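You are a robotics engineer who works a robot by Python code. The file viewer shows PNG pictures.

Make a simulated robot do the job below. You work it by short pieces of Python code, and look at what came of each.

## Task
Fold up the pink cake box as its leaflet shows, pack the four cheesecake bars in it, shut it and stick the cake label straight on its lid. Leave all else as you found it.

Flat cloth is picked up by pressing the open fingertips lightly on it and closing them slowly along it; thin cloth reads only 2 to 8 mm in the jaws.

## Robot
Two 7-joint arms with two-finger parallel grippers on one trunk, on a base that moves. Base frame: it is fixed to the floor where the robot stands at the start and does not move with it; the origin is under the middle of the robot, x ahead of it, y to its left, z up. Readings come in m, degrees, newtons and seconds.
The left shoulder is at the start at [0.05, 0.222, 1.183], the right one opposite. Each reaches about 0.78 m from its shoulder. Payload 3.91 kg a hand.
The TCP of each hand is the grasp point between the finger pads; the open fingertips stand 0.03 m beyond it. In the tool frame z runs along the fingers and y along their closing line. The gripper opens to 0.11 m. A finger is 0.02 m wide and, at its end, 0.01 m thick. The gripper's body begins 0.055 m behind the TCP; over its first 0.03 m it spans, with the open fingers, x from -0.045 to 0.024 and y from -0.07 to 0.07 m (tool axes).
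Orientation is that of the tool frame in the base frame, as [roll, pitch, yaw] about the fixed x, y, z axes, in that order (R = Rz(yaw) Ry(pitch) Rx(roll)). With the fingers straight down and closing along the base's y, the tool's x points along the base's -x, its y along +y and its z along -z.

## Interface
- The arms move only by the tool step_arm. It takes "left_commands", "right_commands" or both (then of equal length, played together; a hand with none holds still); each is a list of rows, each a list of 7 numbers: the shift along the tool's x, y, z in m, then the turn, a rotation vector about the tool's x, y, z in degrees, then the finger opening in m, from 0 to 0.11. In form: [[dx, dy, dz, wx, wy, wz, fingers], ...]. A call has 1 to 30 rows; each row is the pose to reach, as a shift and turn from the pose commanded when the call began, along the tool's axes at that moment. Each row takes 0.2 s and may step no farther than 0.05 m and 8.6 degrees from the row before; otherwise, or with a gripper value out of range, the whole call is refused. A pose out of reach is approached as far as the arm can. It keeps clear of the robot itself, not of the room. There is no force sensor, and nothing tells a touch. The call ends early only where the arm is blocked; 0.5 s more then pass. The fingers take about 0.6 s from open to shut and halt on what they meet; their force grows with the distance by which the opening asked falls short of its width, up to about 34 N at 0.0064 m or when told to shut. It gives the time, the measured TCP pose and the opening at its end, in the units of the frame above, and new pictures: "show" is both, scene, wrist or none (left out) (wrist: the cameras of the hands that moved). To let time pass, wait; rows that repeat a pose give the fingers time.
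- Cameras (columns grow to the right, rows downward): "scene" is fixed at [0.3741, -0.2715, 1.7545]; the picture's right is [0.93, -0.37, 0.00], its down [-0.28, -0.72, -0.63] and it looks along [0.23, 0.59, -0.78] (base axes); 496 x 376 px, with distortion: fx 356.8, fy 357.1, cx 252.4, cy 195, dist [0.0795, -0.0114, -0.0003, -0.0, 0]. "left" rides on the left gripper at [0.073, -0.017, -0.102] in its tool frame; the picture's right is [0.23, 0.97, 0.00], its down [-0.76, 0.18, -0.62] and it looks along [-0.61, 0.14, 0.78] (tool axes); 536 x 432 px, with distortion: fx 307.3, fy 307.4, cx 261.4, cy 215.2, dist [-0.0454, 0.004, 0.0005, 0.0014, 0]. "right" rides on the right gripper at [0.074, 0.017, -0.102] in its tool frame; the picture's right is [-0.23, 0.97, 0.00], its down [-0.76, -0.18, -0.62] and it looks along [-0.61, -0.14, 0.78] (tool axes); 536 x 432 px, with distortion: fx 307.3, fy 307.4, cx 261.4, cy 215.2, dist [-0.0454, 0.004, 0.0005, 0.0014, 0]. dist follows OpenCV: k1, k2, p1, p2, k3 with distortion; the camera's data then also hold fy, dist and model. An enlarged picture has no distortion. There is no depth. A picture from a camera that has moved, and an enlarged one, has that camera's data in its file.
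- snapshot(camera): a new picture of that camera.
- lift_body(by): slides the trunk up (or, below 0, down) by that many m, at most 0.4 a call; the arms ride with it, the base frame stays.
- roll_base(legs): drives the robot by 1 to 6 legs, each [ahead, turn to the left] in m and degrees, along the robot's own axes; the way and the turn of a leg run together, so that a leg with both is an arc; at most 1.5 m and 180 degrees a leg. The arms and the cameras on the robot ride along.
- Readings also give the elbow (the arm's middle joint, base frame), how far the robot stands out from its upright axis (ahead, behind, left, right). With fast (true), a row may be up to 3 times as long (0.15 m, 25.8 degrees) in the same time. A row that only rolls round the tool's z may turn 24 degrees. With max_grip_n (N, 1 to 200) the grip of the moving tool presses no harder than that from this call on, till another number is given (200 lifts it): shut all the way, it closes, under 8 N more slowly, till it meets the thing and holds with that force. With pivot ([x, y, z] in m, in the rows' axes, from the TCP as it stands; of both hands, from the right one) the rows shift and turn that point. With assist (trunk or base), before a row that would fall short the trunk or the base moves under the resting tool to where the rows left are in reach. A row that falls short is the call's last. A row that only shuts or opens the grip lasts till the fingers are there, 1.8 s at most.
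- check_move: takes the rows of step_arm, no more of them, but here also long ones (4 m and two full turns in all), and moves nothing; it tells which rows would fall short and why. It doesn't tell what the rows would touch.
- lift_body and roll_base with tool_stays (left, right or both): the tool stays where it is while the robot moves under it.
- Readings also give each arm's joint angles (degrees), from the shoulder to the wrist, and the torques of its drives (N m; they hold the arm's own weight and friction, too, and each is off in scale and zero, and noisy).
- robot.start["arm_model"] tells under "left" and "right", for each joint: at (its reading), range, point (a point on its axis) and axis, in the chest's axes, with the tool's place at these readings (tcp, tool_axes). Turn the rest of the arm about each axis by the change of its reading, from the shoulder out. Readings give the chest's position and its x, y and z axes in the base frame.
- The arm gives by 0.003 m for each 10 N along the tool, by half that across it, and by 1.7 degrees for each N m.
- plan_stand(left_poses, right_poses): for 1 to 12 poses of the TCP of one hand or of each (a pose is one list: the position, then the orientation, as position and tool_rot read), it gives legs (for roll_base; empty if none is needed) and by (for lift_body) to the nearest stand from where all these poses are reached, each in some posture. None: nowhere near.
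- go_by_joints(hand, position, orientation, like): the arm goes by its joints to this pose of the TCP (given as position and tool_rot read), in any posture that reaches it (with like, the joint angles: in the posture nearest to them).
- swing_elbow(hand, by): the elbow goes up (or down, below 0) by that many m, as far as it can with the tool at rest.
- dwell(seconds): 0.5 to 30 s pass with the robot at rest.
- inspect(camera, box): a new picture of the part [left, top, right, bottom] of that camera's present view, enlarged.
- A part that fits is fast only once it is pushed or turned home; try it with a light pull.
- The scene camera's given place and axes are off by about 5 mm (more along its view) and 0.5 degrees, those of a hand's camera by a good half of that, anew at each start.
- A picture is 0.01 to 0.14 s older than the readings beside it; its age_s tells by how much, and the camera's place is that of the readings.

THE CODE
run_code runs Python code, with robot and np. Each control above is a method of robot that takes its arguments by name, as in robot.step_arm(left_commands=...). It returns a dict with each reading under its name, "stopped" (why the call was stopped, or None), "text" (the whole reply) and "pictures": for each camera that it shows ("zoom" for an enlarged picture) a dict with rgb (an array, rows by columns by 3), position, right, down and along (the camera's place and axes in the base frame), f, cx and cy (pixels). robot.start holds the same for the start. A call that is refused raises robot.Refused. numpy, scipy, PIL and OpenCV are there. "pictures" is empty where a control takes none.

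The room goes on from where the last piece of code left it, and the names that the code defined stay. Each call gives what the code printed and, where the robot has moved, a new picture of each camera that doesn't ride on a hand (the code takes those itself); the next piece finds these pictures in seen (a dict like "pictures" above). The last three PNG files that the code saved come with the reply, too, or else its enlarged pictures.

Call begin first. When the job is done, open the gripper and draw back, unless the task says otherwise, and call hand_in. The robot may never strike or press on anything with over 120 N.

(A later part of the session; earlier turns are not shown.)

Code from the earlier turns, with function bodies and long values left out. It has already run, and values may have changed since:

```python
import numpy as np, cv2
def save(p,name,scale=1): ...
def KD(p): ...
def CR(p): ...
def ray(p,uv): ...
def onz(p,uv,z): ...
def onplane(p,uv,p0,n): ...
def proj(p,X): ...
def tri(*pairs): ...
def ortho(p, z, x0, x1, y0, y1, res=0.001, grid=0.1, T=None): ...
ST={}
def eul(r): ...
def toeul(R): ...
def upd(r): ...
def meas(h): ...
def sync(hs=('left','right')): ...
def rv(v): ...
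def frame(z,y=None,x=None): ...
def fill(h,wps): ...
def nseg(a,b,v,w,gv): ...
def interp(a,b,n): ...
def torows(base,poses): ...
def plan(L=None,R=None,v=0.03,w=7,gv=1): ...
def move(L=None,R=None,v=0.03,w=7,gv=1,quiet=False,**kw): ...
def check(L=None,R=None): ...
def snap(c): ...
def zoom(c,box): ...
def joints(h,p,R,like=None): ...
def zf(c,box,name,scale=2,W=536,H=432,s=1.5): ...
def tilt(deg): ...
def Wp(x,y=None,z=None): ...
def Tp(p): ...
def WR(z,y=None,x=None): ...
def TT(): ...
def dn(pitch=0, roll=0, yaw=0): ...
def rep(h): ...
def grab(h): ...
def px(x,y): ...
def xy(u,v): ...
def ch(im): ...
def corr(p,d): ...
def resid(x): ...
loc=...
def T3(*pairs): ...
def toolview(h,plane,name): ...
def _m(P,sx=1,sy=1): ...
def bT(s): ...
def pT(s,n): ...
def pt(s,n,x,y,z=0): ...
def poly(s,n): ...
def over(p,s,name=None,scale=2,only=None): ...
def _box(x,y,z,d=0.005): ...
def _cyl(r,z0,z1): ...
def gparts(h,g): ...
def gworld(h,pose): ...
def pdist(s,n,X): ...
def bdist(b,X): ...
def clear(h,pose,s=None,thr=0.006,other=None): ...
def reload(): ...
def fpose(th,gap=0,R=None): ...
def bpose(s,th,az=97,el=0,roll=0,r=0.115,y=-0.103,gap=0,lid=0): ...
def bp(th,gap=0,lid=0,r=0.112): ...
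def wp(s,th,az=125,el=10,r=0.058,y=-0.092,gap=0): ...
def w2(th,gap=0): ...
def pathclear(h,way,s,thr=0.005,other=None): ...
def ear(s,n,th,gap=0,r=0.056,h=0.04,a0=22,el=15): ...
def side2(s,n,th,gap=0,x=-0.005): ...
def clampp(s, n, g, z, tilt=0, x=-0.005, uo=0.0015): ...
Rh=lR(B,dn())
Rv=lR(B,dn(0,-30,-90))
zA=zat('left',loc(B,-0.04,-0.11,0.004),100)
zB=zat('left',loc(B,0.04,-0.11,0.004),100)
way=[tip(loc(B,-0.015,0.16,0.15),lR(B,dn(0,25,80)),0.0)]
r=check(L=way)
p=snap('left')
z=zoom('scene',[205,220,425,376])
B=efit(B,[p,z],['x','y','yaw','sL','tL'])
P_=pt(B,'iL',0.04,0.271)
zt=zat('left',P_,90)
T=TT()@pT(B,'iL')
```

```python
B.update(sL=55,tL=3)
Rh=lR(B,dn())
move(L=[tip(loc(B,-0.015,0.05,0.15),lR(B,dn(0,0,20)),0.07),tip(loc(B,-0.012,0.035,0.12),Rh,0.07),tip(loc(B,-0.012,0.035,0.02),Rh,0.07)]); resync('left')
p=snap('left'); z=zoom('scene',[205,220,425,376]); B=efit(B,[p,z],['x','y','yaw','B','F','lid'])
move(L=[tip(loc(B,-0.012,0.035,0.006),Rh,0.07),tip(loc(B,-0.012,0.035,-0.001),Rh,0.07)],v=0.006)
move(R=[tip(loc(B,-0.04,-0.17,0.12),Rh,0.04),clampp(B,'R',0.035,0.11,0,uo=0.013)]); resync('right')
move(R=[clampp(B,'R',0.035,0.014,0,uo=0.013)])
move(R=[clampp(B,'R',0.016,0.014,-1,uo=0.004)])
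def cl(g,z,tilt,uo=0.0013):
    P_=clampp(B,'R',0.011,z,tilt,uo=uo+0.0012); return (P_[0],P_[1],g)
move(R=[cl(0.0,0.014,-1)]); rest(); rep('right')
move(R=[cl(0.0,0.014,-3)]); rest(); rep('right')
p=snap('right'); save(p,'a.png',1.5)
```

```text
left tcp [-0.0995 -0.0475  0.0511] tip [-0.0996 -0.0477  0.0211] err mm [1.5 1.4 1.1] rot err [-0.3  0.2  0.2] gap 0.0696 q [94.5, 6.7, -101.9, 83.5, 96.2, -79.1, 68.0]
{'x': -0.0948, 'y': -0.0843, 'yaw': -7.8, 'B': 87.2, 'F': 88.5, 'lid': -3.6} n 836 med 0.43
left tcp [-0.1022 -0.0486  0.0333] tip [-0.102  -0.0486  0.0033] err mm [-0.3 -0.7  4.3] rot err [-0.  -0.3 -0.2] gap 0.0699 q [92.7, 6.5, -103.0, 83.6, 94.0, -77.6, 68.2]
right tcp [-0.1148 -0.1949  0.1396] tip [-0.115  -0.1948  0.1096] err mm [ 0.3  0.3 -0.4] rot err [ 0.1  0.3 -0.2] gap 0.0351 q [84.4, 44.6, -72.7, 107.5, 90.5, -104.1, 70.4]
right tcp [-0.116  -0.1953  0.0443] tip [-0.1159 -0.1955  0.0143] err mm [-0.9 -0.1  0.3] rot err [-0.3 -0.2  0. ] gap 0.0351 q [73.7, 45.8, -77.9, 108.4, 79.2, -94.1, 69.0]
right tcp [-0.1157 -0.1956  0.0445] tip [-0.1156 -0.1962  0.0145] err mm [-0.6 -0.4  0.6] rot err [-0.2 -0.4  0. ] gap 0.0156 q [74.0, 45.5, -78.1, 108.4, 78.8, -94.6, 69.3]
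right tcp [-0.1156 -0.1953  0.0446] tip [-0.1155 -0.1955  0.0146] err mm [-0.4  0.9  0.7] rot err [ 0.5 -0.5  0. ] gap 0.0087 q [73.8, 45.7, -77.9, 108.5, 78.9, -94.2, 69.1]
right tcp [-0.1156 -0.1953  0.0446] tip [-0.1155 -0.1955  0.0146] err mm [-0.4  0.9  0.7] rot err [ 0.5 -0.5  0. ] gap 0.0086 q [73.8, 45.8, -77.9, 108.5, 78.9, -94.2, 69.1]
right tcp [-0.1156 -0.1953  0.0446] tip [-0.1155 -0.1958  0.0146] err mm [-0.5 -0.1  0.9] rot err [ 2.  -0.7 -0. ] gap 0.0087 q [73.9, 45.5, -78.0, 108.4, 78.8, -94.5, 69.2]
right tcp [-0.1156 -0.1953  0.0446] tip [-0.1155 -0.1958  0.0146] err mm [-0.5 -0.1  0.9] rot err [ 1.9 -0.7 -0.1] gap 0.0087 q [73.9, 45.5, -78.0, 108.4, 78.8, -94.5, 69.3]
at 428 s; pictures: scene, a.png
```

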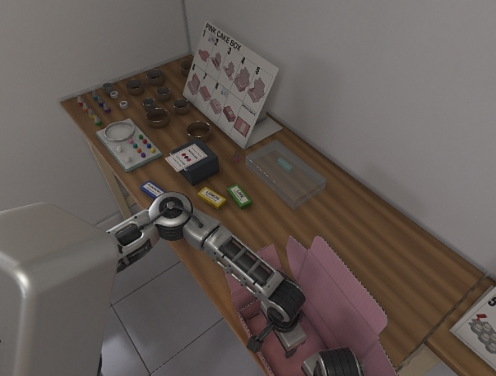

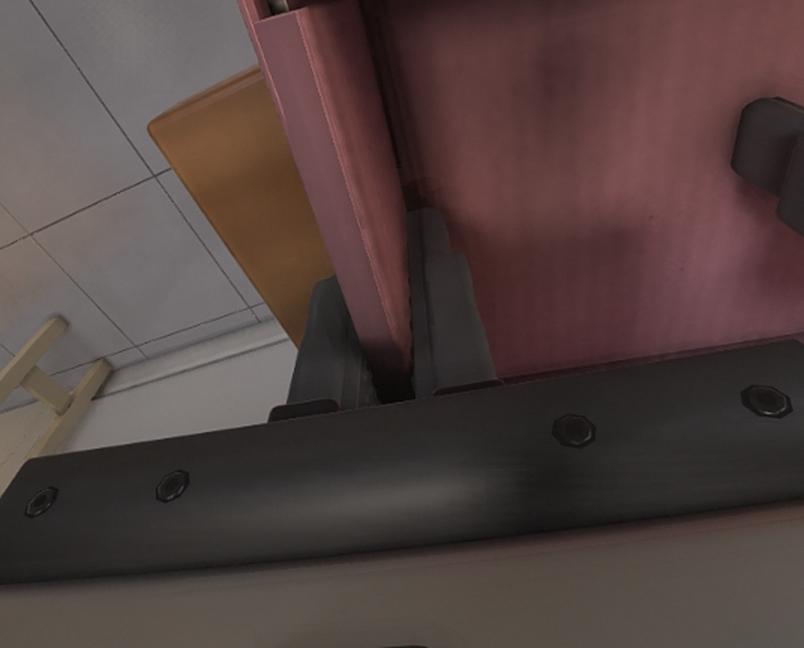

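```python
move(R=[cl(0.0,0.014,-1)],max_grip_n=14); rest(); rep('right')
for zc in (0.012,0.010,0.008,0.006,0.004):
    move(R=[cl(0.0,zc,-1)],quiet=True); print(zc,tippos('right'),ST['right_finger_gap'],ST['right_joint torques'][:4])
p=snap('right'); save(p,'a.png',1.5)
t=tippos('right')
move(R=[cl(0.0,t[2]-0.002,0)],quiet=True)
move(R=[clampp(B,'R',0.035,t[2]-0.001,0,uo=0.013)],max_grip_n=200)
move(R=[clampp(B,'R',0.035,0.10,0,uo=0.013)]); move(R=[tip(loc(B,0.0,-0.113,0.10),Rh,0.0)])
def presstop(h,s,y,zs=np.arange(0.083,0.0715,-0.002)):
    k=h[0].upper(); Rr=lR(s,dn())
    move(**{k:[tip(loc(s,0.0,y,0.087),Rr,0.0)]},quiet=True)
    for zc in zs:
        move(**{k:[tip(loc(s,0.0,y,zc),Rr,0.0)]},quiet=True); print(round(zc,4),tippos(h),ST[h+'_joint torques'][:4])
    move(**{k:[tip(loc(s,0.0,y,0.10),Rr,0.0)]})
presstop('right',B,-0.113)
```

```text
right tcp [-0.1156 -0.1953  0.0446] tip [-0.1155 -0.1957  0.0146] err mm [-0.4  0.9  0.7] rot err [ 0.3 -0.3 -0.1] gap 0.009 q [73.7, 45.7, -77.9, 108.5, 78.9, -94.4, 69.2]
right tcp [-0.1157 -0.1954  0.0446] tip [-0.1156 -0.1957  0.0146] err mm [-0.4  0.8  0.7] rot err [ 0.4 -0.4 -0.1] gap 0.009 q [73.7, 45.7, -77.9, 108.5, 78.9, -94.3, 69.2]
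0.012 [-0.1156 -0.1957  0.0146] 0.009 [9.24, 1.28, 3.13, 0.27]
0.01 [-0.1155 -0.1956  0.0146] 0.009 [8.1, 0.37, 2.36, 0.05]
0.008 [-0.1156 -0.1957  0.0145] 0.0091 [6.18, 1.16, 1.15, -0.21]
0.006 [-0.1155 -0.1968  0.0145] 0.0093 [5.36, 0.17, 0.38, -0.37]
0.004 [-0.1155 -0.1968  0.014 ] 0.0093 [4.46, 1.3, -0.31, -0.35]
right tcp [-0.1155 -0.1969  0.0439] tip [-0.1154 -0.1971  0.0139] err mm [-0.4 -1.7  0.9] rot err [-0.4 -0.1  0. ] gap 0.0353 q [73.4, 45.6, -77.7, 108.3, 78.8, -94.2, 69.0]
right tcp [-0.1143 -0.1946  0.1291] tip [-0.1142 -0.1949  0.0991] err mm [ 0.8  0.6 -0.9] rot err [-0.4 -0.1  0. ] gap 0.0353 q [83.1, 44.9, -73.1, 108.2, 88.7, -103.2, 70.4]
right tcp [-0.1116 -0.1963  0.1296] tip [-0.1115 -0.1965  0.0996] err mm [-1.4 -0.1 -0.4] rot err [-0.4 -0.1  0.1] gap 0.0 q [83.1, 44.6, -73.1, 107.3, 88.5, -103.2, 69.7]
0.083 [-0.1107 -0.1976  0.0822] [12.25, 0.68, 5.17, 0.98]
0.081 [-0.1111 -0.1971  0.0807] [12.21, 0.51, 4.99, 0.91]
0.079 [-0.111  -0.1974  0.079 ] [12.2, 0.57, 5.13, 0.71]
0.077 [-0.1102 -0.1964  0.0772] [11.4, -0.65, 4.7, 0.72]
0.075 [-0.1101 -0.1964  0.077 ] [9.62, 0.67, 3.76, 0.81]
0.073 [-0.1102 -0.1964  0.0768] [8.28, 0.8, 2.77, 0.31]
right tcp [-0.1102 -0.1975  0.129 ] tip [-0.11   -0.1976  0.099 ] err mm [ 0.  -1.3 -1. ] rot err [-0.1 -0.3  0. ] gap 0.0 q [82.7, 44.8, -72.6, 107.4, 88.3, -103.4, 69.5]
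at 439 s; pictures: scene, a.png
```

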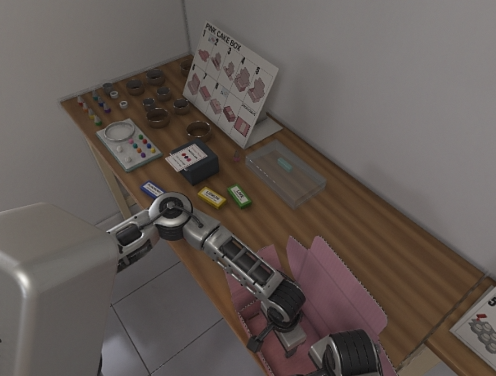

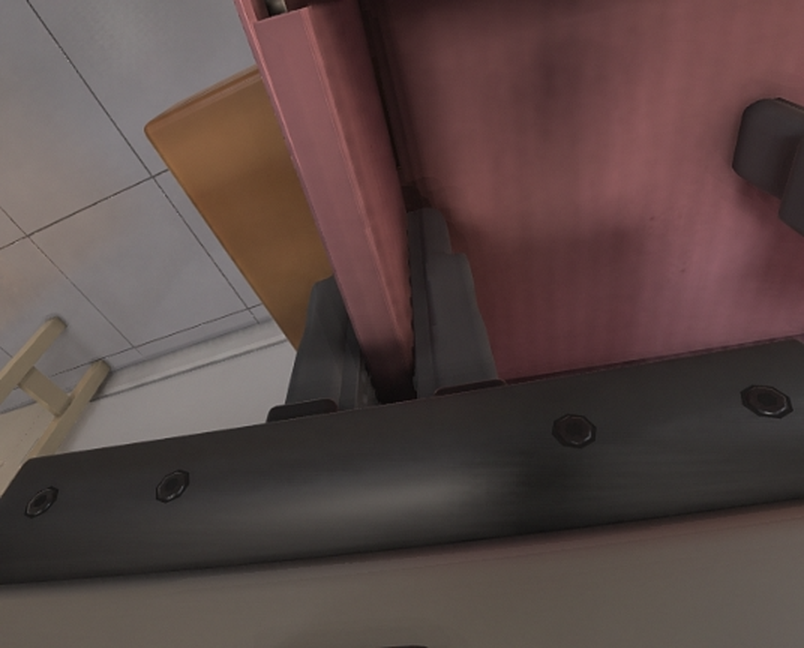

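```python
move(R=[tip(loc(B,-0.10,-0.125,0.10),lR(B,dn(12,0,0)),0.11),tip(loc(B,-0.10,-0.125,0.07),lR(B,dn(12,0,0)),0.11)]); rest()
z=zat('right',loc(B,-0.074,-0.114,0.072),90); save(z,'a.png',1.5)
move(R=[tip([-0.21,-0.27,0.11],dn(5,0,-10),0.11),tip([-0.17,-0.34,0.13],dn(0,0,-20),0.11)])
B.update(sR=90,tR=90,iR=90)
move(L=[tip(loc(B,-0.012,0.035,0.03),Rh,0.07),tip(loc(B,-0.012,0.02,0.10),Rh,0.0)])
way=[tip(loc(B,-0.012,-0.02,0.10),lR(B,dn(0,-5,-50)),0.0),tip(loc(B,-0.005,-0.07,0.09),lR(B,dn(0,-15,-90)),0.0),tip(loc(B,-0.005,-0.09,0.04),lR(B,dn(0,-30,-90)),0.0)]
move(L=way); rest()
zA=zat('left',loc(B,-0.04,-0.11,0.004),100); save(zA,'b.png',1.5)
zB=zat('left',loc(B,0.04,-0.11,0.004),100); save(zB,'c.png',1.5)
```

```text
right tcp [-0.2177 -0.1946  0.0992] tip [-0.2116 -0.1954  0.0698] err mm [-0.6 -1.  -0.1] rot err [-0.1  0.1  0. ] gap 0.1101 q [77.0, 55.2, -74.9, 140.7, 76.7, -98.9, 90.5]
right tcp [-0.1708 -0.3428  0.1611] tip [-0.1707 -0.343   0.1311] err mm [-0.8 -2.8  1.1] rot err [-0.3 -0.2  0.2] gap 0.1101 q [81.0, 73.7, -65.3, 117.2, 95.0, -105.4, 63.5]
left tcp [-0.1048 -0.0634  0.1293] tip [-0.1047 -0.0635  0.0993] err mm [-0.8 -0.6 -0.7] rot err [-0.1 -0.1 -0.4] gap 0.0001 q [100.1, 5.0, -95.1, 82.3, 100.4, -87.2, 68.4]
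left tcp [-0.1108 -0.1592  0.0658] tip [-0.1129 -0.174   0.0398] err mm [-0.8 -1.3 -0.2] rot err [ 0.2 -0.  -0.4] gap 0.0001 q [80.3, 4.2, -86.8, 79.4, 92.8, -63.5, -26.3]
at 449 s; pictures: scene, a.png, b.png, c.png
```

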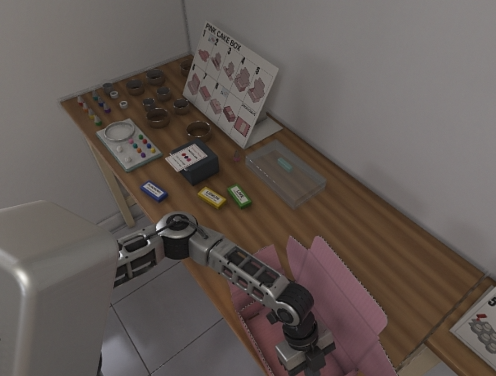

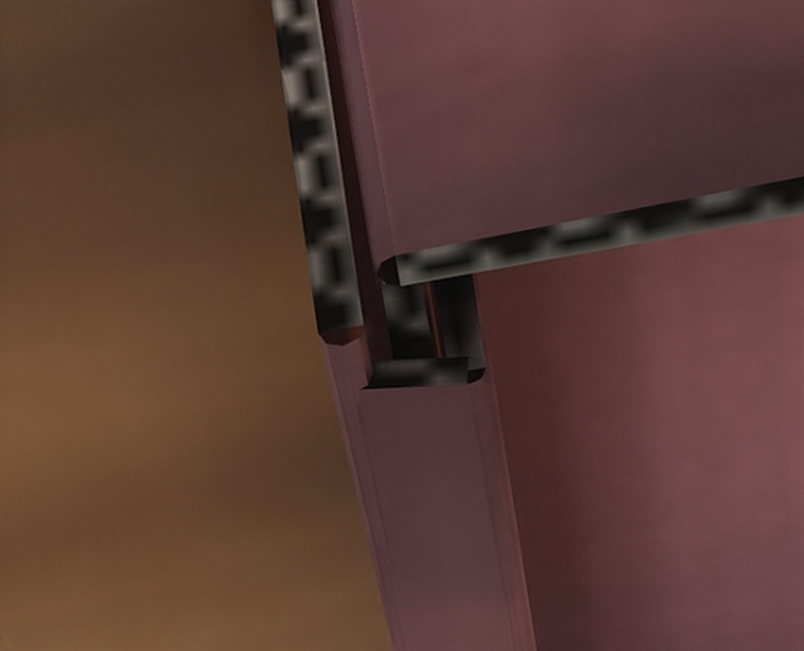

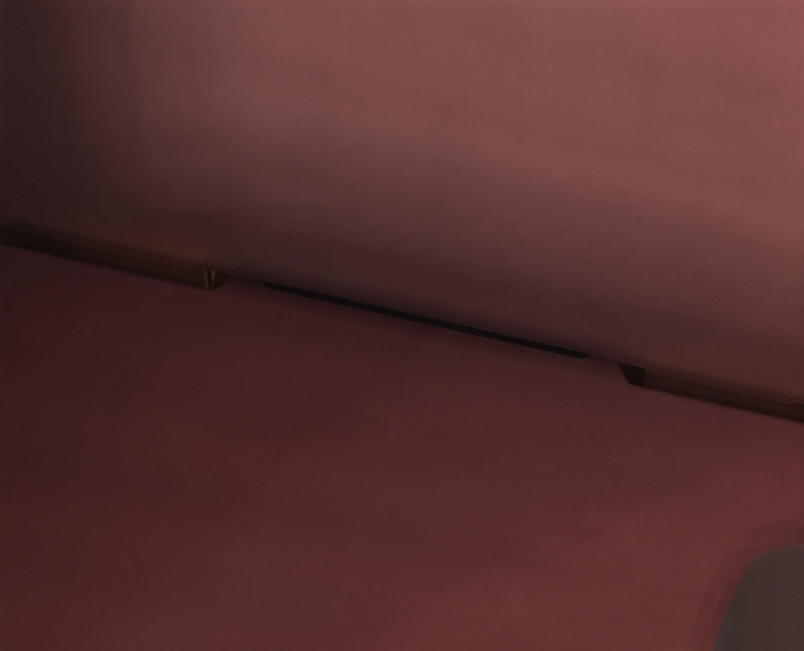

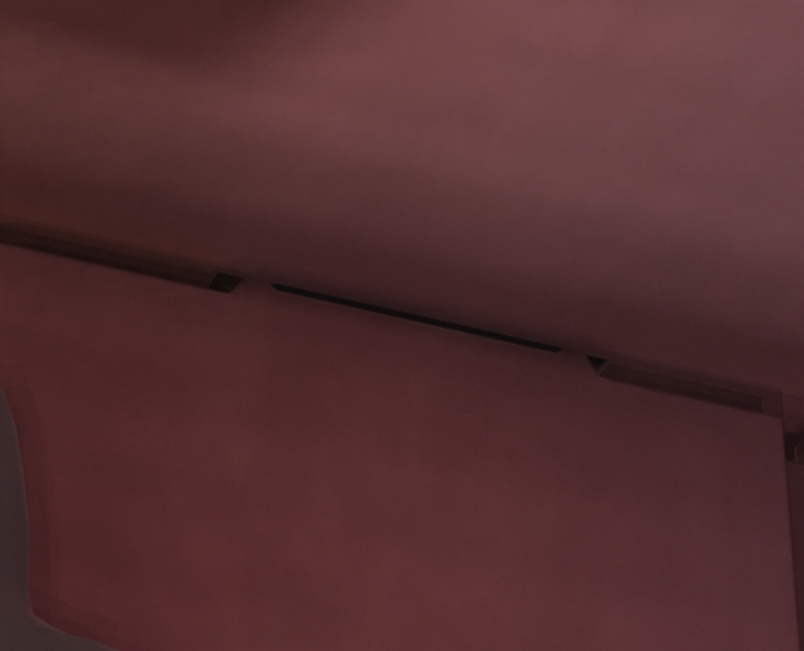

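```python
Rh=lR(B,dn())
way=[tip(loc(B,-0.005,-0.07,0.09),lR(B,dn(0,-15,-90)),0.0),tip(loc(B,-0.02,-0.02,0.12),lR(B,dn(0,-5,-50)),0.0),tip(loc(B,-0.03,0.06,0.17),Rh,0.0),tip(loc(B,-0.03,0.27,0.17),Rh,0.0),tip(loc(B,-0.02,0.27,0.12),lR(B,dn(0,-50,0)),0.0),tip(loc(B,-0.005,0.24,0.075),lR(B,dn(0,-85,0)),0.0),side2(B,'L',55,0.012)]
print(pathclear('left',way,B,thr=0.008))
check(L=way+[side2(B,'L',90)]+[rollp(B,'L',f)[0] for f in (0,45,90,135,180)])
wr=[tip(loc(B,-0.04,-0.17,0.12),Rh,0.07),tip(loc(B,-0.012,-0.035,0.11),Rh,0.07),tip(loc(B,-0.012,-0.035,0.02),Rh,0.07)]
print(pathclear('right',wr,B,thr=0.008)); check(R=wr)
```

```text
near [-0.0714  0.1222  0.0594] ['body/table 7.3']
  near [-0.0725  0.1143  0.0555] ['body/table 2.7']
  near [-0.0736  0.1063  0.0516] ['body/table -1.8', 'wrist/lemon 5.7']
  near [-0.0747  0.0983  0.0476] ['body/table -6.4']
  near [-0.0758  0.0903  0.0437] ['body/table -11.0', 'wrist/straw 6.7']
  near [-0.0769  0.0824  0.0398] ['body/table -15.5', 'wrist/straw 3.7', 'wrist/table 4.6']
6
every row is in reach
0
right hand would fall short: row 2, 3 (row 2: the arm would meet the other arm; short by 0.069 m and 0.0 degrees; the last pose is in reach with the trunk moved by -0.25 m; with assist the robot looks for a place from which the rows are in reach)
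at 449 s; pictures: scene
```

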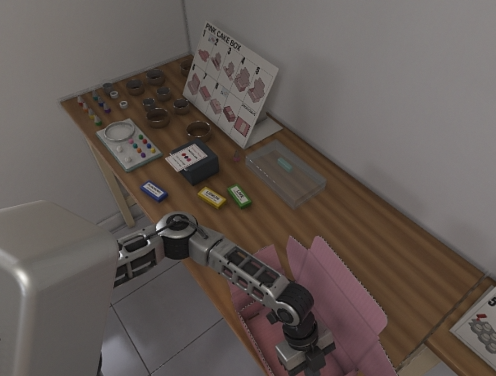

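```python
open('/workdir/b.py','a').write('''
OBS.update({'blue':((-.15,-.085),(.5,.61),(0,.024)),'disp':((-.03,.13),(.49,.66),(0,.08))})
def armclear(h,q=None,s=None,thr=0.03):
    c,C=chest(); q=ST[h+'_joint angles'] if q is None else q; pts=fk(h,q,True)[2]; P=np.array([Tp(c+C@p) for p in pts]); out=[]
    for nm,a,b,r in (('upper',P[1],P[3],0.055),('fore',P[3],P[5],0.045)):
        X=np.linspace(a,b,25)
        for n,bx in OBS.items():
            d=bdist(bx,X).min()-r
            if d<thr: out.append('%s/%s %.0f'%(nm,n,d*1000))
        if s is not None:
            for n in PAN:
                d=pdist(s,n,X).min()-r
                if d<thr: out.append('%s/%s %.0f'%(nm,n,d*1000))
    return np.round(P[3],3),out
'''); reload()
move(L=way[:3]); 
upd(robot.lift_body(by=0.08)); sync()
move(L=way[3:4]); print(armclear('left',s=B))
move(L=[tip(loc(B,-0.02,0.27,0.14),lR(B,dn(0,-50,0)),0.0)]); print(armclear('left',s=B))
move(L=[tip(loc(B,-0.005,0.25,0.12),lR(B,dn(0,-85,0)),0.0)]); print(armclear('left',s=B))
```

```text
left tcp [-0.1179 -0.0205  0.1996] tip [-0.1177 -0.0204  0.1696] err mm [-1.6  0.2 -0.4] rot err [ 0.3 -0.3 -0.2] gap 0.0001 q [108.9, 12.6, -92.0, 88.5, 107.9, -92.8, 67.9]
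left tcp [-0.0911  0.1873  0.1998] tip [-0.0913  0.1874  0.1698] err mm [-3.5  0.  -0.2] rot err [0.  0.3 0. ] gap 0.0001 q [102.8, 46.7, -99.8, 102.3, 98.7, -88.0, 46.8]
(array([-0.273,  0.41 ,  0.397]), [])
left tcp [-0.0767  0.2083  0.1602] tip [-0.0797  0.1855  0.1409] err mm [-2.1 -0.4  0.9] rot err [-0.  -0.1  0.2] gap 0.0001 q [79.2, 60.2, -87.8, 85.0, 135.6, -72.0, 5.3]
(array([-0.324,  0.456,  0.321]), [])
left tcp [-0.0632  0.1935  0.122 ] tip [-0.067   0.1639  0.1196] err mm [-1.7 -0.2 -0.6] rot err [-0.4  0.1  0.5] gap 0.0001 q [52.0, 47.4, -66.3, 60.6, 157.4, -85.5, -16.6]
(array([-0.312,  0.413,  0.227]), [])
at 460 s; pictures: scene
```

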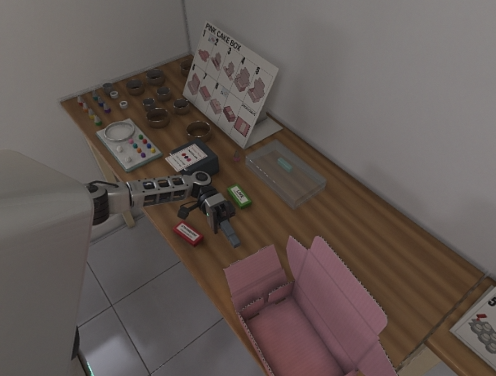

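```python
r=check(R=wr); assert 'every' in r['text']
move(R=wr); resync('right'); sync(['left'])
p=snap('left'); q=snap('right'); z=zoom('scene',[205,220,425,376]); B=efit(B,[p,q,z],['x','y','yaw','B','F','lid','sL'])
Rh=lR(B,dn())
move(R=[tip(loc(B,-0.012,-0.035,0.006),Rh,0.07),tip(loc(B,-0.012,-0.035,-0.0035),Rh,0.07)],v=0.006)
RL=lR(B,dn(0,-87,0))
move(L=[tip(loc(B,-0.005,0.23,0.082),RL,0.0)]); print(armclear('left',s=B))
move(L=[tip(loc(B,-0.005,0.185,0.074),RL,0.0)]); print(armclear('left',s=B))
move(L=[tip(loc(B,-0.005,0.135,0.072),RL,0.0)],v=0.008); print(armclear('left',s=B))
P_,_=rollp(B,'L',0,sa=82,x=-0.005)
print(clear('left',(P_[0]-0.012*P_[1][:,2],P_[1],P_[2]),dict(B,sL=72),thr=0.012))
z=zoom('scene',[195,230,355,376]); Bt=efit(dict(B,sL=78),[z],['sL','tL']); over(z,Bt,'a.png',1.5);
```

```text
every row is in reach
right tcp [-0.1126 -0.1154  0.05  ] tip [-0.1127 -0.1153  0.02  ] err mm [-1.1  1.9 -0. ] rot err [ 0.1  0.2 -0.3] gap 0.07 q [69.2, 31.3, -85.0, 99.6, 71.6, -87.0, 76.1]
{'x': -0.0946, 'y': -0.0839, 'yaw': -8.2, 'B': 85.9, 'F': 87.8, 'lid': -1.7, 'sL': 53.3} n 1176 med 0.47
right tcp [-0.1114 -0.1178  0.0335] tip [-0.1114 -0.1179  0.0035] err mm [ 0. -1.  7.] rot err [-0.1 -0.1  0.2] gap 0.0702 q [67.5, 31.1, -85.7, 98.0, 69.9, -85.3, 75.1]
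left tcp [-0.063   0.174   0.0848] tip [-0.0674  0.1443  0.0831] err mm [-0.5 -0.1  1.2] rot err [ 0.2  0.1 -0.2] gap 0.0001 q [46.9, 39.8, -59.6, 52.9, 151.1, -88.9, -18.5]
(array([-0.305,  0.383,  0.196]), ['fore/lemon 28'])
left tcp [-0.0692  0.1298  0.0775] tip [-0.0735  0.1002  0.0758] err mm [-0.2  0.3  1.9] rot err [ 0.2  0.1 -0.2] gap 0.0001 q [41.5, 36.1, -52.0, 58.8, 143.8, -83.5, -14.8]
(array([-0.312,  0.369,  0.174]), ['fore/straw 29'])
left tcp [-0.0785  0.0807  0.0749] tip [-0.0829  0.0511  0.0732] err mm [-2.5  0.7  1.3] rot err [ 0.2  0.1 -0.2] gap 0.0001 q [39.7, 33.2, -52.3, 64.5, 141.5, -76.3, -12.5]
(array([-0.313,  0.357,  0.162]), ['fore/straw 25'])
['f+/table -1.2', 'f+/eFL 10.8', 'f+/sL 7.9', 'f-/iL -0.3', 'body/table 2.7', 'wrist/straw 6.4', 'wrist/table 4.2']
{'sL': 79.1, 'tL': 1.0} n 680 med 0.46
at 469 s; pictures: scene, a.png
```

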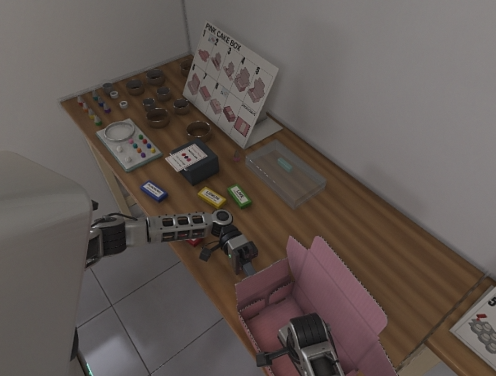

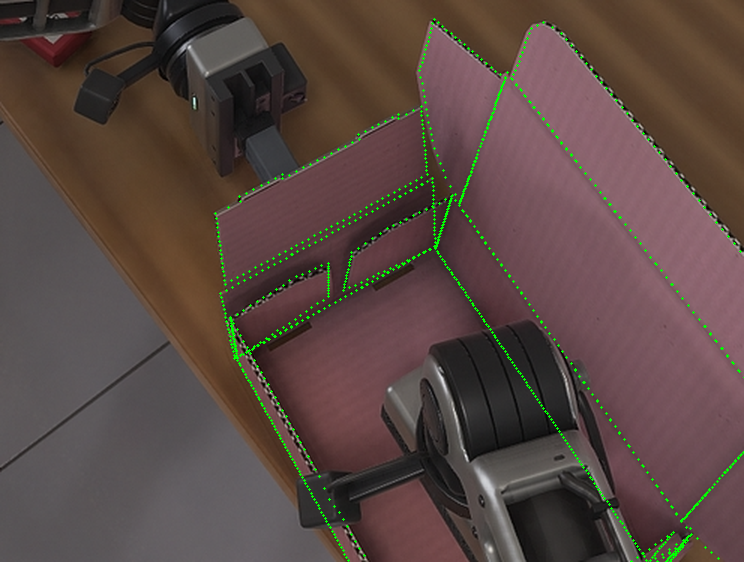

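```python
P_,_=rollp(B,'L',0,sa=90,x=-0.005,rho=0.046); zt=P_[1][:,2]
print(clear('left',(P_[0]-0.025*zt,P_[1],P_[2]),dict(B,sL=79),thr=0.012))
move(L=[(P_[0]-0.024*zt,P_[1],0.0)],v=0.01)
move(L=[(P_[0]-0.024*zt,P_[1],P_[2])]); print(armclear('left',s=B))
move(L=[P_],v=0.006); print(armclear('left',s=B))
B.update(eFL=89,eBL=89)
g0=P_[2]
seq=[rollp(B,'L',f,sa=90,x=-0.005,rho=0.046+f/24*0.001,g=g0)[0] for f in (8,16,24)]+[rollp(B,'L',f,sa=90,x=-0.005,rho=min(0.05,0.046+f*0.00004))[0] for f in (40,55,68,80,90,100)]
print([round(float(s_[2]),4) for s_ in seq])
move(L=seq,v=0.05,w=8.5); print(armclear('left',s=B))
p=snap('left'); z=zoom('scene',[195,230,395,376]); q=snap('right'); Bt=efit(dict(B,sL=90,tL=50,iL=46),[z,p,q],['x','y','yaw','sL','iL','B','F','lid']); over(z,Bt,'a.png',1.5); save(p,'c.png',1.5)
```

```text
['f-/iL 2.0']
left tcp [-0.0759  0.0888  0.0813] tip [-0.0802  0.0592  0.0812] err mm [-1.   1.1  0.7] rot err [ 0.1 -0.  -0.1] gap 0.0001 q [39.2, 32.9, -50.8, 62.9, 143.5, -78.9, -13.6]
left tcp [-0.0762  0.0885  0.0817] tip [-0.0806  0.0588  0.0816] err mm [-1.3  0.8  1.1] rot err [ 0.1 -0.2 -0.3] gap 0.0988 q [39.1, 32.9, -50.7, 63.0, 143.5, -78.9, -13.7]
(array([-0.314,  0.356,  0.16 ]), ['fore/straw 21'])
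left tcp [-0.08    0.066   0.0815] tip [-0.0845  0.0363  0.0814] err mm [-1.7  2.   0.9] rot err [ 0.2 -0.1 -0.3] gap 0.0985 q [38.5, 31.4, -50.9, 65.3, 142.1, -75.6, -12.5]
(array([-0.314,  0.349,  0.155]), ['fore/straw 26'])
[0.099, 0.099, 0.099, 0.0975, 0.0939, 0.0895, 0.0843, 0.0793, 0.0736]
left tcp [-0.0846  0.0274  0.0737] tip [-0.0875  0.0085  0.0506] err mm [-0.7  2.  -0. ] rot err [ 0.4  0.1 -0.3] gap 0.0739 q [62.7, 34.9, -75.8, 89.2, 99.7, -62.1, 34.7]
(array([-0.258,  0.362,  0.24 ]), [])
{'x': -0.0943, 'y': -0.081, 'yaw': -8.3, 'sL': 89.1, 'iL': 46.7, 'B': 86.2, 'F': 88.2, 'lid': -2.3} n 844 med 0.47
at 475 s; pictures: scene, a.png, c.png
```

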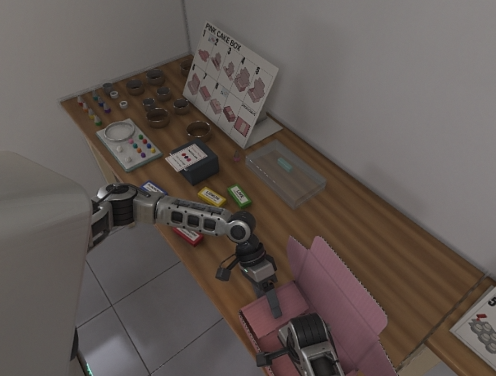

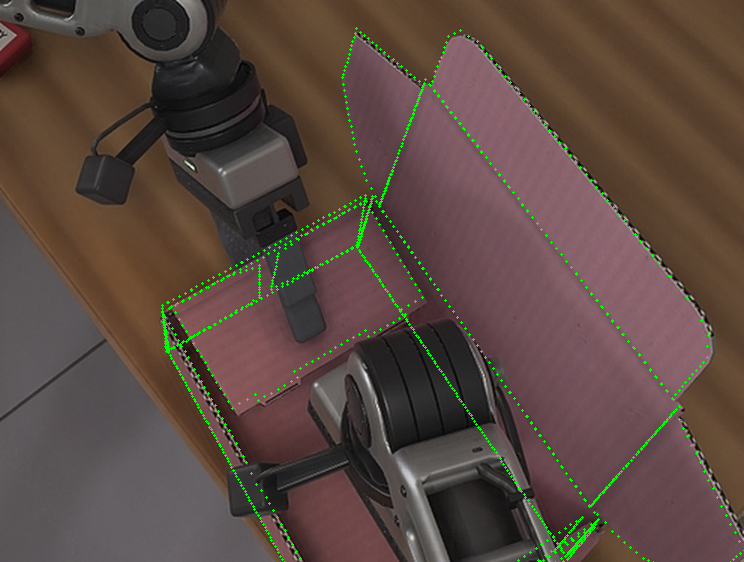

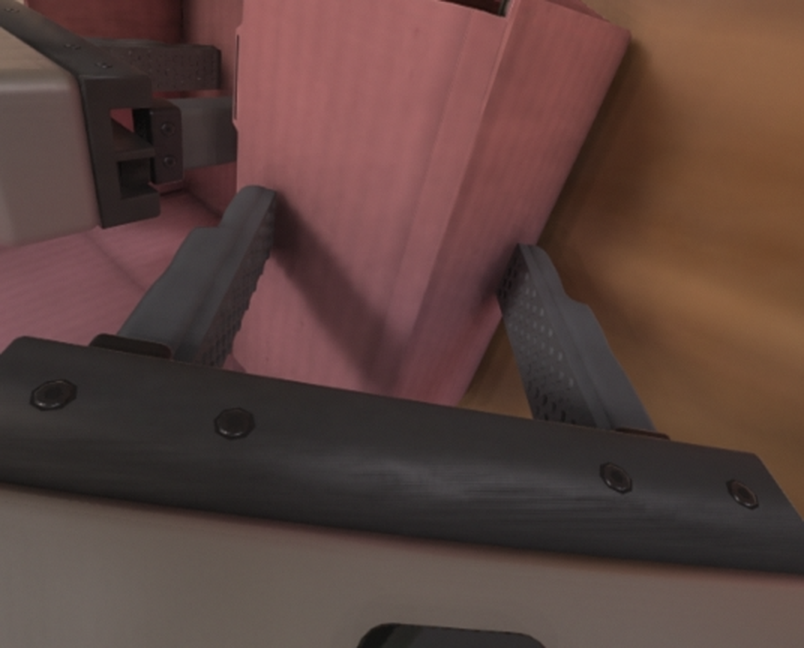

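```python
seq=[rollp(B,'L',f,sa=90,x=-0.005,rho=0.05+(f-100)*0.00012)[0] for f in (108,116,124,132,140,148,156)]
move(L=seq,v=0.05,w=8.5)
p=snap('left'); save(p,'a.png',1.5)
move(L=[clampp(B,'L',0.039,0.022,6),clampp(B,'L',0.039,0.013,4)],v=0.008)
for g,tl in ((0.032,4),(0.026,3),(0.020,2),(0.015,1),(0.011,0)):
    move(L=[clampp(B,'L',g,0.013,tl)])
def cl(n,g,z,tilt,uo=0.0013):
    P_=clampp(B,n,0.011,z,tilt,uo=uo+0.0012); return (P_[0],P_[1],g)
move(L=[cl('L',0.0,0.013,-1)]); rest(); rep('left')
p=snap('left'); save(p,'b.png',1.5)
```

```text
left tcp [-0.0842  0.026   0.0556] tip [-0.085   0.02    0.0262] err mm [-0.1  1.8  2.4] rot err [ 0.3 -0.  -0. ] gap 0.0324 q [74.4, 24.8, -89.1, 88.9, 82.6, -74.5, 55.1]
left tcp [-0.0865  0.0185  0.0442] tip [-0.0868  0.0167  0.0143] err mm [-1.4  1.4 -0.1] rot err [ 0.5  0.  -0. ] gap 0.0395 q [75.6, 19.3, -92.5, 86.3, 78.8, -79.1, 59.5]
left tcp [-0.0862  0.0217  0.0448] tip [-0.0865  0.0199  0.0149] err mm [-1.6  1.2  0.8] rot err [ 0.5  0.1 -0. ] gap 0.0304 q [75.6, 19.8, -92.5, 86.3, 78.9, -79.1, 59.1]
left tcp [-0.0856  0.0231  0.0438] tip [-0.0859  0.0214  0.0138] err mm [-1.3  0.1  0.2] rot err [-0.3  0.1 -0.1] gap 0.0281 q [75.6, 19.9, -92.6, 86.5, 78.7, -79.1, 59.3]
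left tcp [-0.0859  0.026   0.0455] tip [-0.0862  0.0247  0.0155] err mm [-2.   0.6  2.2] rot err [-0.5  0.4 -0.3] gap 0.0227 q [75.9, 19.8, -92.8, 86.4, 78.7, -79.8, 59.2]
left tcp [-0.0853  0.0262  0.0448] tip [-0.0856  0.0253  0.0148] err mm [-1.6 -1.1  1.7] rot err [-0.7  0.4 -0.2] gap 0.0185 q [76.0, 19.7, -92.9, 86.4, 78.4, -80.2, 59.4]
left tcp [-0.0857  0.0288  0.046 ] tip [-0.0859  0.0285  0.016 ] err mm [-2.3 -0.1  3. ] rot err [-0.5  0.4 -0.3] gap 0.0138 q [76.4, 19.2, -93.3, 86.1, 78.1, -81.2, 59.6]
left tcp [-0.085   0.0296  0.0456] tip [-0.0851  0.0299  0.0156] err mm [-1.7  0.3  2.7] rot err [-0.4  0.3 -0.1] gap 0.0088 q [76.6, 18.8, -93.7, 85.9, 77.7, -81.9, 60.0]
left tcp [-0.085   0.0296  0.0456] tip [-0.085   0.0299  0.0156] err mm [-1.7  0.3  2.7] rot err [-0.4  0.2 -0.1] gap 0.0088 q [76.6, 18.9, -93.7, 85.9, 77.7, -81.9, 60.0]
at 483 s; pictures: scene, a.png, b.png
```

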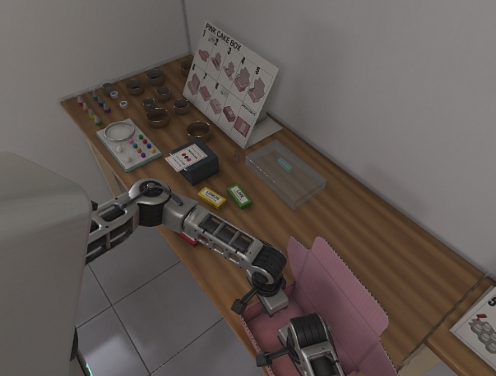

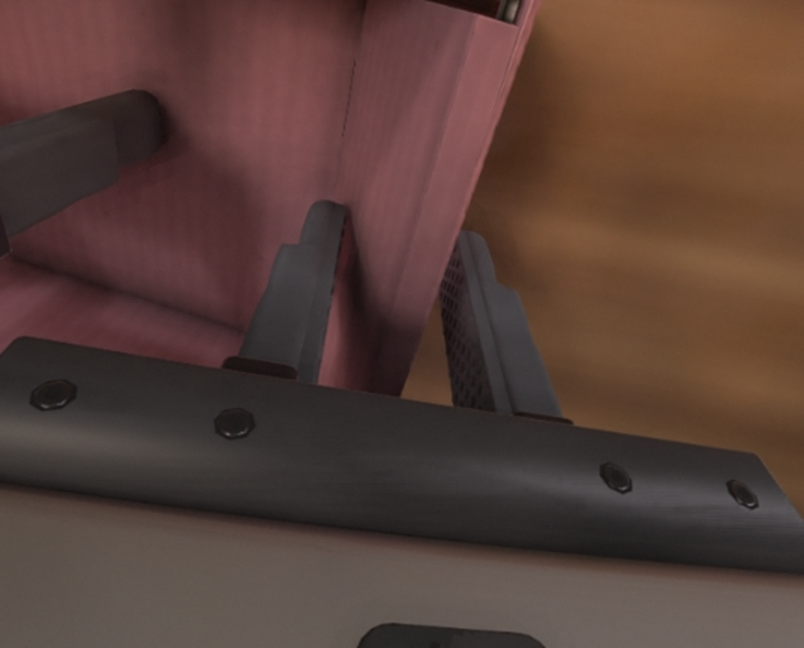

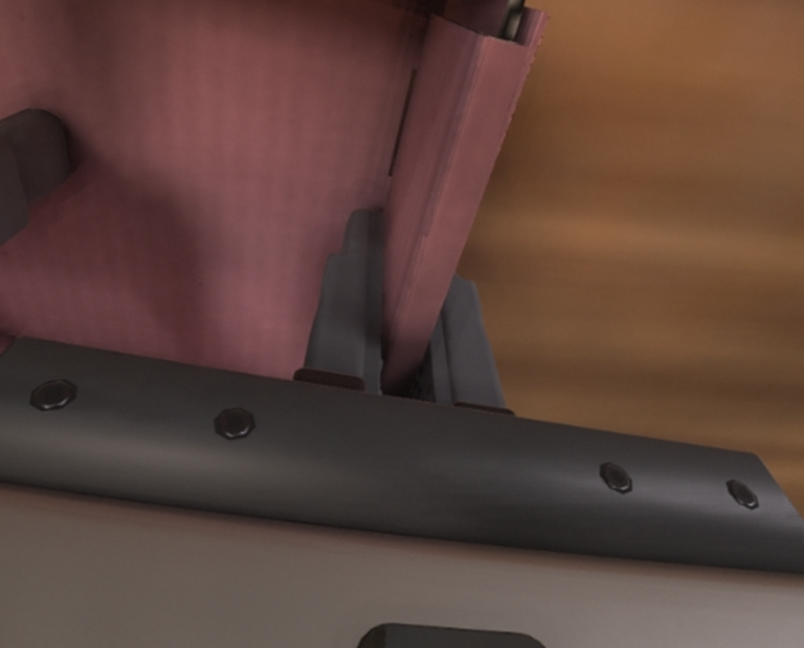

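```python
move(L=[cl('L',0.0,0.015,-1)],max_grip_n=14); rest(); rep('left')
for zc in (0.012,0.010,0.008,0.006,0.004,0.003):
    move(L=[cl('L',0.0,zc,-1)],quiet=True); print(zc,tippos('left'),ST['left_finger_gap'],ST['left_joint torques'][:4])
p=snap('left'); save(p,'a.png',1.5)
t=tippos('left')
move(L=[cl('L',0.0,t[2]-0.003,0)],quiet=True)
move(L=[clampp(B,'L',0.035,t[2]-0.002,0,uo=0.013)],max_grip_n=200)
B.update(sL=90,tL=90,iL=90,eFL=90,eBL=90)
move(L=[clampp(B,'L',0.035,0.10,0,uo=0.013)]); move(L=[tip(loc(B,0.0,0.113,0.10),Rh,0.0)]); resync('left')
presstop('left',B,0.112)
```

```text
left tcp [-0.085   0.0296  0.0456] tip [-0.0851  0.0299  0.0156] err mm [-1.7  0.3  0.7] rot err [-0.4  0.3 -0.1] gap 0.0089 q [76.6, 18.8, -93.7, 86.0, 77.7, -82.0, 60.2]
left tcp [-0.085   0.0296  0.0456] tip [-0.0851  0.03    0.0156] err mm [-1.7  0.3  0.7] rot err [-0.3  0.2 -0. ] gap 0.009 q [76.6, 18.8, -93.7, 86.0, 77.7, -82.0, 60.2]
0.012 [-0.0851  0.03    0.0156] 0.009 [9.34, -2.98, 3.44, 1.59]
0.01 [-0.0851  0.03    0.0155] 0.0091 [8.2, -3.12, 2.51, 1.4]
0.008 [-0.0861  0.0295  0.0151] 0.0093 [7.02, -3.01, 1.74, 1.11]
0.006 [-0.0861  0.0295  0.0146] 0.0094 [6.22, -3.01, 1.16, 0.9]
0.004 [-0.0839  0.0296  0.0157] 0.0094 [4.42, -2.03, -0.13, 1.5]
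0.003 [-0.0846  0.0299  0.014 ] 0.0095 [4.28, -2.84, -0.4, 0.85]
left tcp [-0.085   0.029   0.0423] tip [-0.0851  0.0291  0.0123] err mm [-1.5  0.7  0.3] rot err [ 0.2  0.3 -0.2] gap 0.0352 q [75.9, 18.8, -93.4, 85.6, 77.5, -81.5, 59.7]
left tcp [-0.0847  0.0277  0.1316] tip [-0.0848  0.0277  0.1016] err mm [-1.2 -0.6  1.6] rot err [-0.1  0.1 -0.2] gap 0.0352 q [84.0, 20.1, -88.4, 90.1, 84.6, -89.7, 61.5]
left tcp [-0.0793  0.0271  0.1312] tip [-0.0793  0.0271  0.1012] err mm [-0.8 -0.8  1.2] rot err [ 0.   0.1 -0.2] gap 0.0001 q [84.1, 19.7, -88.3, 88.7, 84.5, -89.7, 60.5]
0.083 [-0.0792  0.0266  0.0819] [12.85, -0.77, 5.1, 1.5]
0.081 [-0.0801  0.0284  0.0805] [12.58, -0.38, 5.05, 1.92]
0.079 [-0.0789  0.0279  0.0781] [12.71, -0.31, 5.04, 1.94]
0.077 [-0.0795  0.0267  0.0783] [12.06, -1.22, 4.72, 1.62]
0.075 [-0.0804  0.0272  0.0779] [10.82, -1.3, 3.91, 1.23]
0.073 [-0.0804  0.0274  0.0777] [8.92, -0.28, 2.72, 1.21]
left tcp [-0.0798  0.0274  0.1303] tip [-0.0798  0.0275  0.1003] err mm [-1.2  0.5  0.3] rot err [ 0.1 -0.  -0.1] gap 0.0001 q [84.5, 19.8, -89.0, 88.8, 84.9, -89.2, 60.6]
at 494 s; pictures: scene, a.png
```

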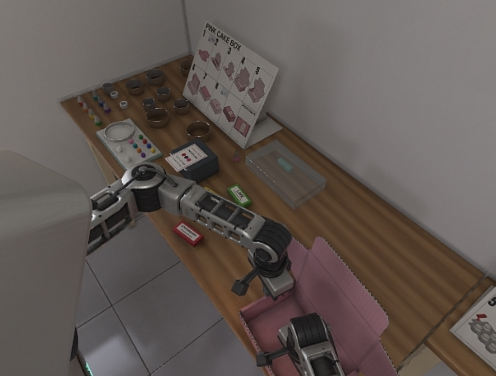

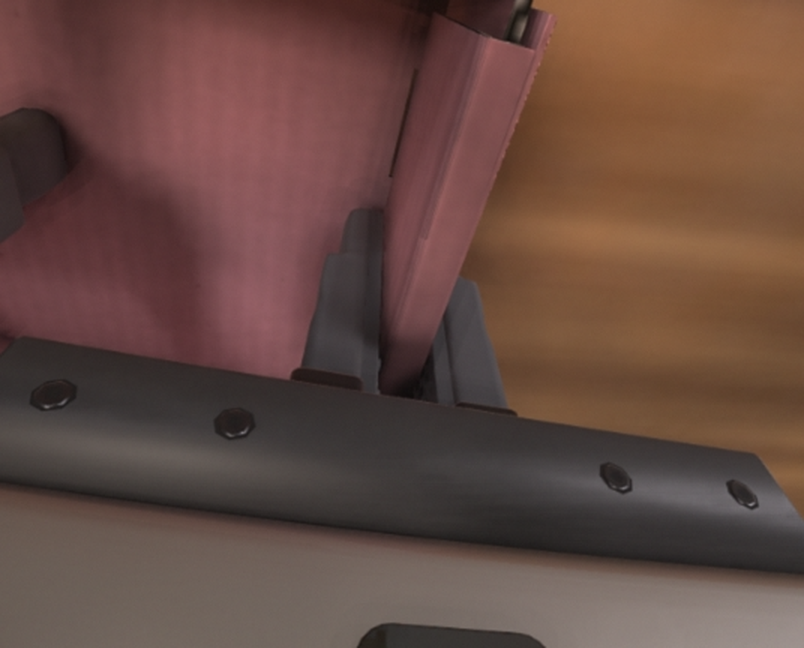

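```python
move(L=[tip(loc(B,-0.10,0.125,0.10),lR(B,dn(12,0,0)),0.11),tip(loc(B,-0.10,0.125,0.07),lR(B,dn(12,0,0)),0.11)]); rest()
z=zat('left',loc(B,-0.074,0.114,0.072),90); save(z,'a.png',1.5)
move(L=[tip([-0.21,0.10,0.12],dn(5,0,10),0.11),tip([-0.15,0.25,0.15],dn(0,0,20),0.11)])
move(R=[tip(loc(B,-0.012,-0.035,0.03),Rh,0.07),tip(loc(B,-0.012,-0.02,0.10),Rh,0.0)])
way=[tip(loc(B,-0.012,0.02,0.10),lR(B,dn(0,5,50)),0.0),tip(loc(B,-0.005,0.07,0.09),lR(B,dn(0,15,90)),0.0),tip(loc(B,-0.005,0.09,0.04),lR(B,dn(0,30,90)),0.0)]
assert not pathclear('right',way,B,thr=0.006); r=check(R=way); assert 'every' in r['text']
move(R=way); rest()
zA=zat('right',loc(B,-0.04,0.11,0.004),100); save(zA,'b.png',1.5)
zB=zat('right',loc(B,0.04,0.11,0.004),100); save(zB,'c.png',1.5)
```

```text
left tcp [-0.1824  0.0571  0.1006] tip [-0.1762  0.0562  0.0713] err mm [-0.5  2.2  1.3] rot err [-0.1 -0.1 -0.2] gap 0.1097 q [81.0, 32.3, -95.1, 124.1, 66.1, -85.1, 85.0]
left tcp [-0.1503  0.2509  0.1807] tip [-0.1502  0.251   0.1507] err mm [-0.3  0.9  0.7] rot err [ 0.1 -0.2 -0.4] gap 0.1097 q [87.3, 64.3, -83.0, 117.1, 90.9, -94.5, 72.4]
right tcp [-0.1097 -0.1019  0.1314] tip [-0.1098 -0.1018  0.1014] err mm [-0.4  0.2  1.4] rot err [ 0.1  0.1 -0. ] gap 0.0 q [76.8, 29.4, -79.8, 101.7, 79.5, -95.8, 78.9]
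every row is in reach
right tcp [-0.09   -0.0085  0.0669] tip [-0.0879  0.0064  0.0409] err mm [-1.1  0.5  0.9] rot err [ 0.1 -0.2  0.4] gap 0.0 q [64.3, 27.8, -79.5, 95.7, 76.4, -61.4, -18.6]
at 506 s; pictures: scene, a.png, b.png, c.png
```

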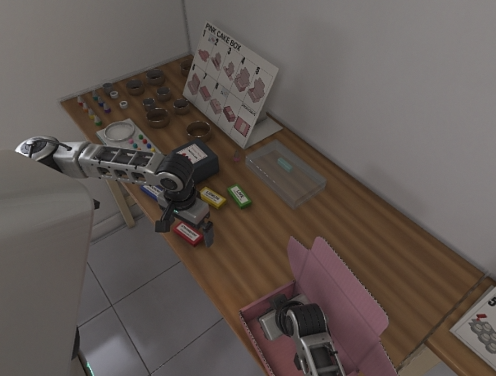

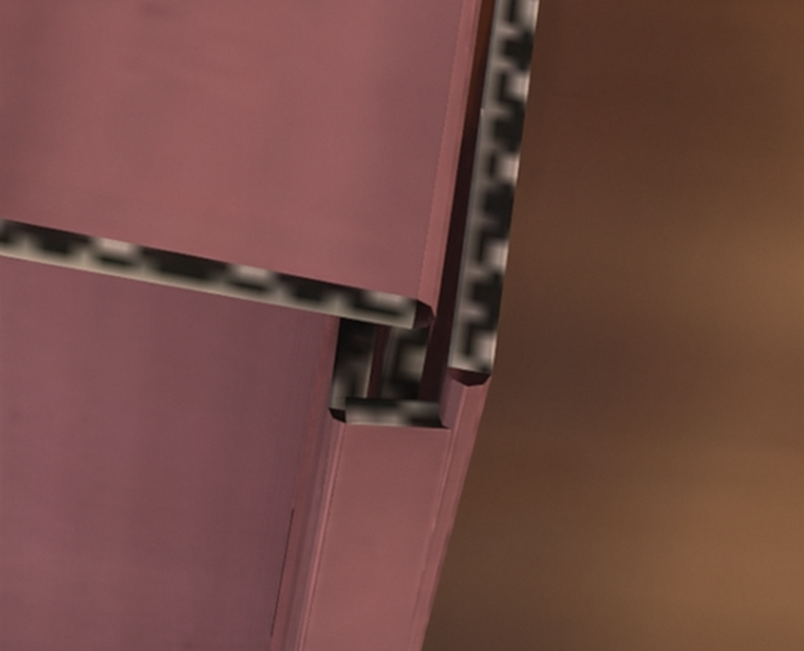

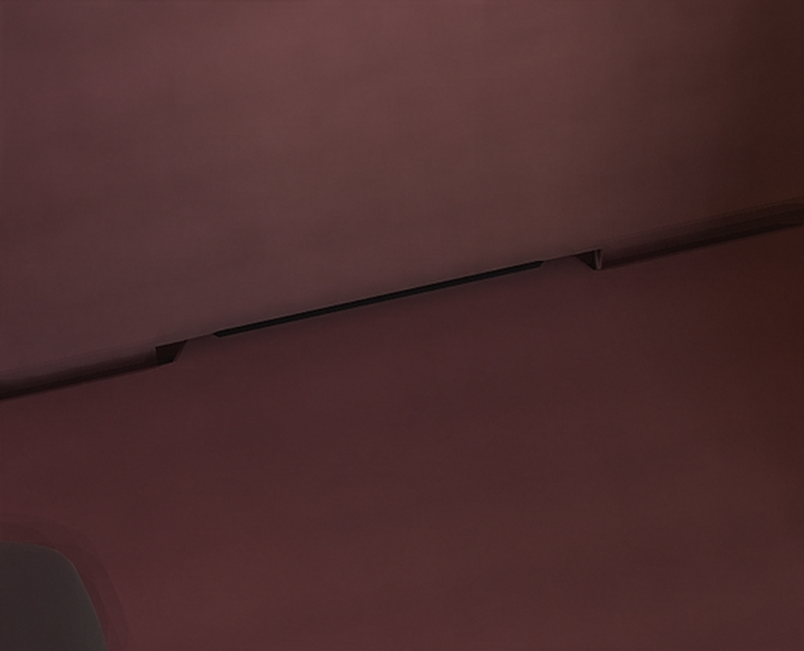

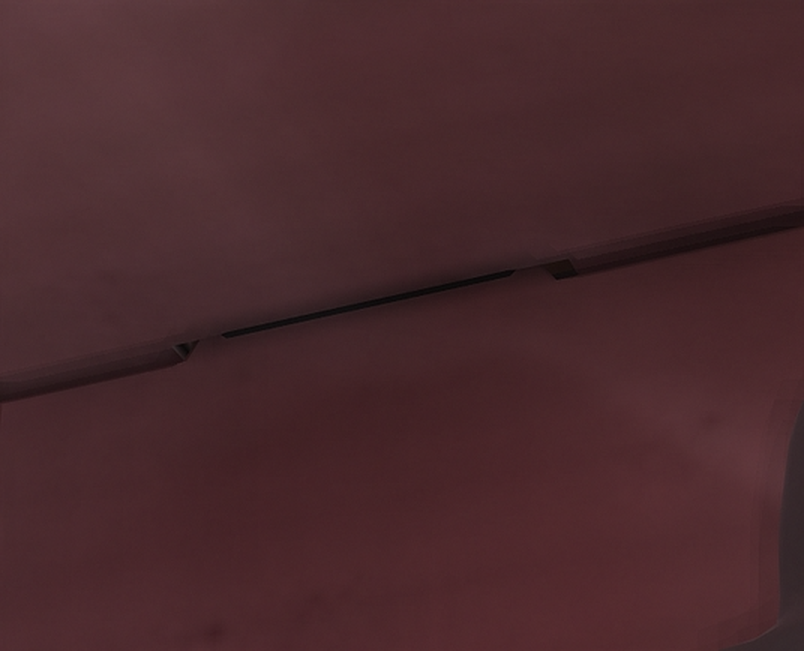

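```python
move(R=[tip(loc(B,-0.005,0.07,0.09),lR(B,dn(0,15,90)),0.0),tip(loc(B,-0.03,0.0,0.11),lR(B,dn(0,0,20)),0.0)])
Rg=lR(B,dn(0,0,-90))
way=[tip(loc(B,-0.078,-0.035,0.10),Rg,0.035)]
assert not pathclear('right',way,B); r=check(R=way); print(ST['right_joint angles'])
o=iks('right',*way[0][:2],n=10)
```

```text
right tcp [-0.1261 -0.0786  0.1417] tip [-0.126  -0.0787  0.1117] err mm [-1.9  1.1  1.7] rot err [-0.2 -0.1  0.2] gap 0.0 q [78.5, 26.4, -80.2, 103.7, 80.9, -97.0, 63.9]
every row is in reach
[78.5, 26.4, -80.2, 103.7, 80.9, -97.0, 63.9]
   [ 88.  35. -94. 118. -94.  86.   2.] margin 26 elbow [-0.23 -0.39  0.34]
at 509 s; pictures: scene
```

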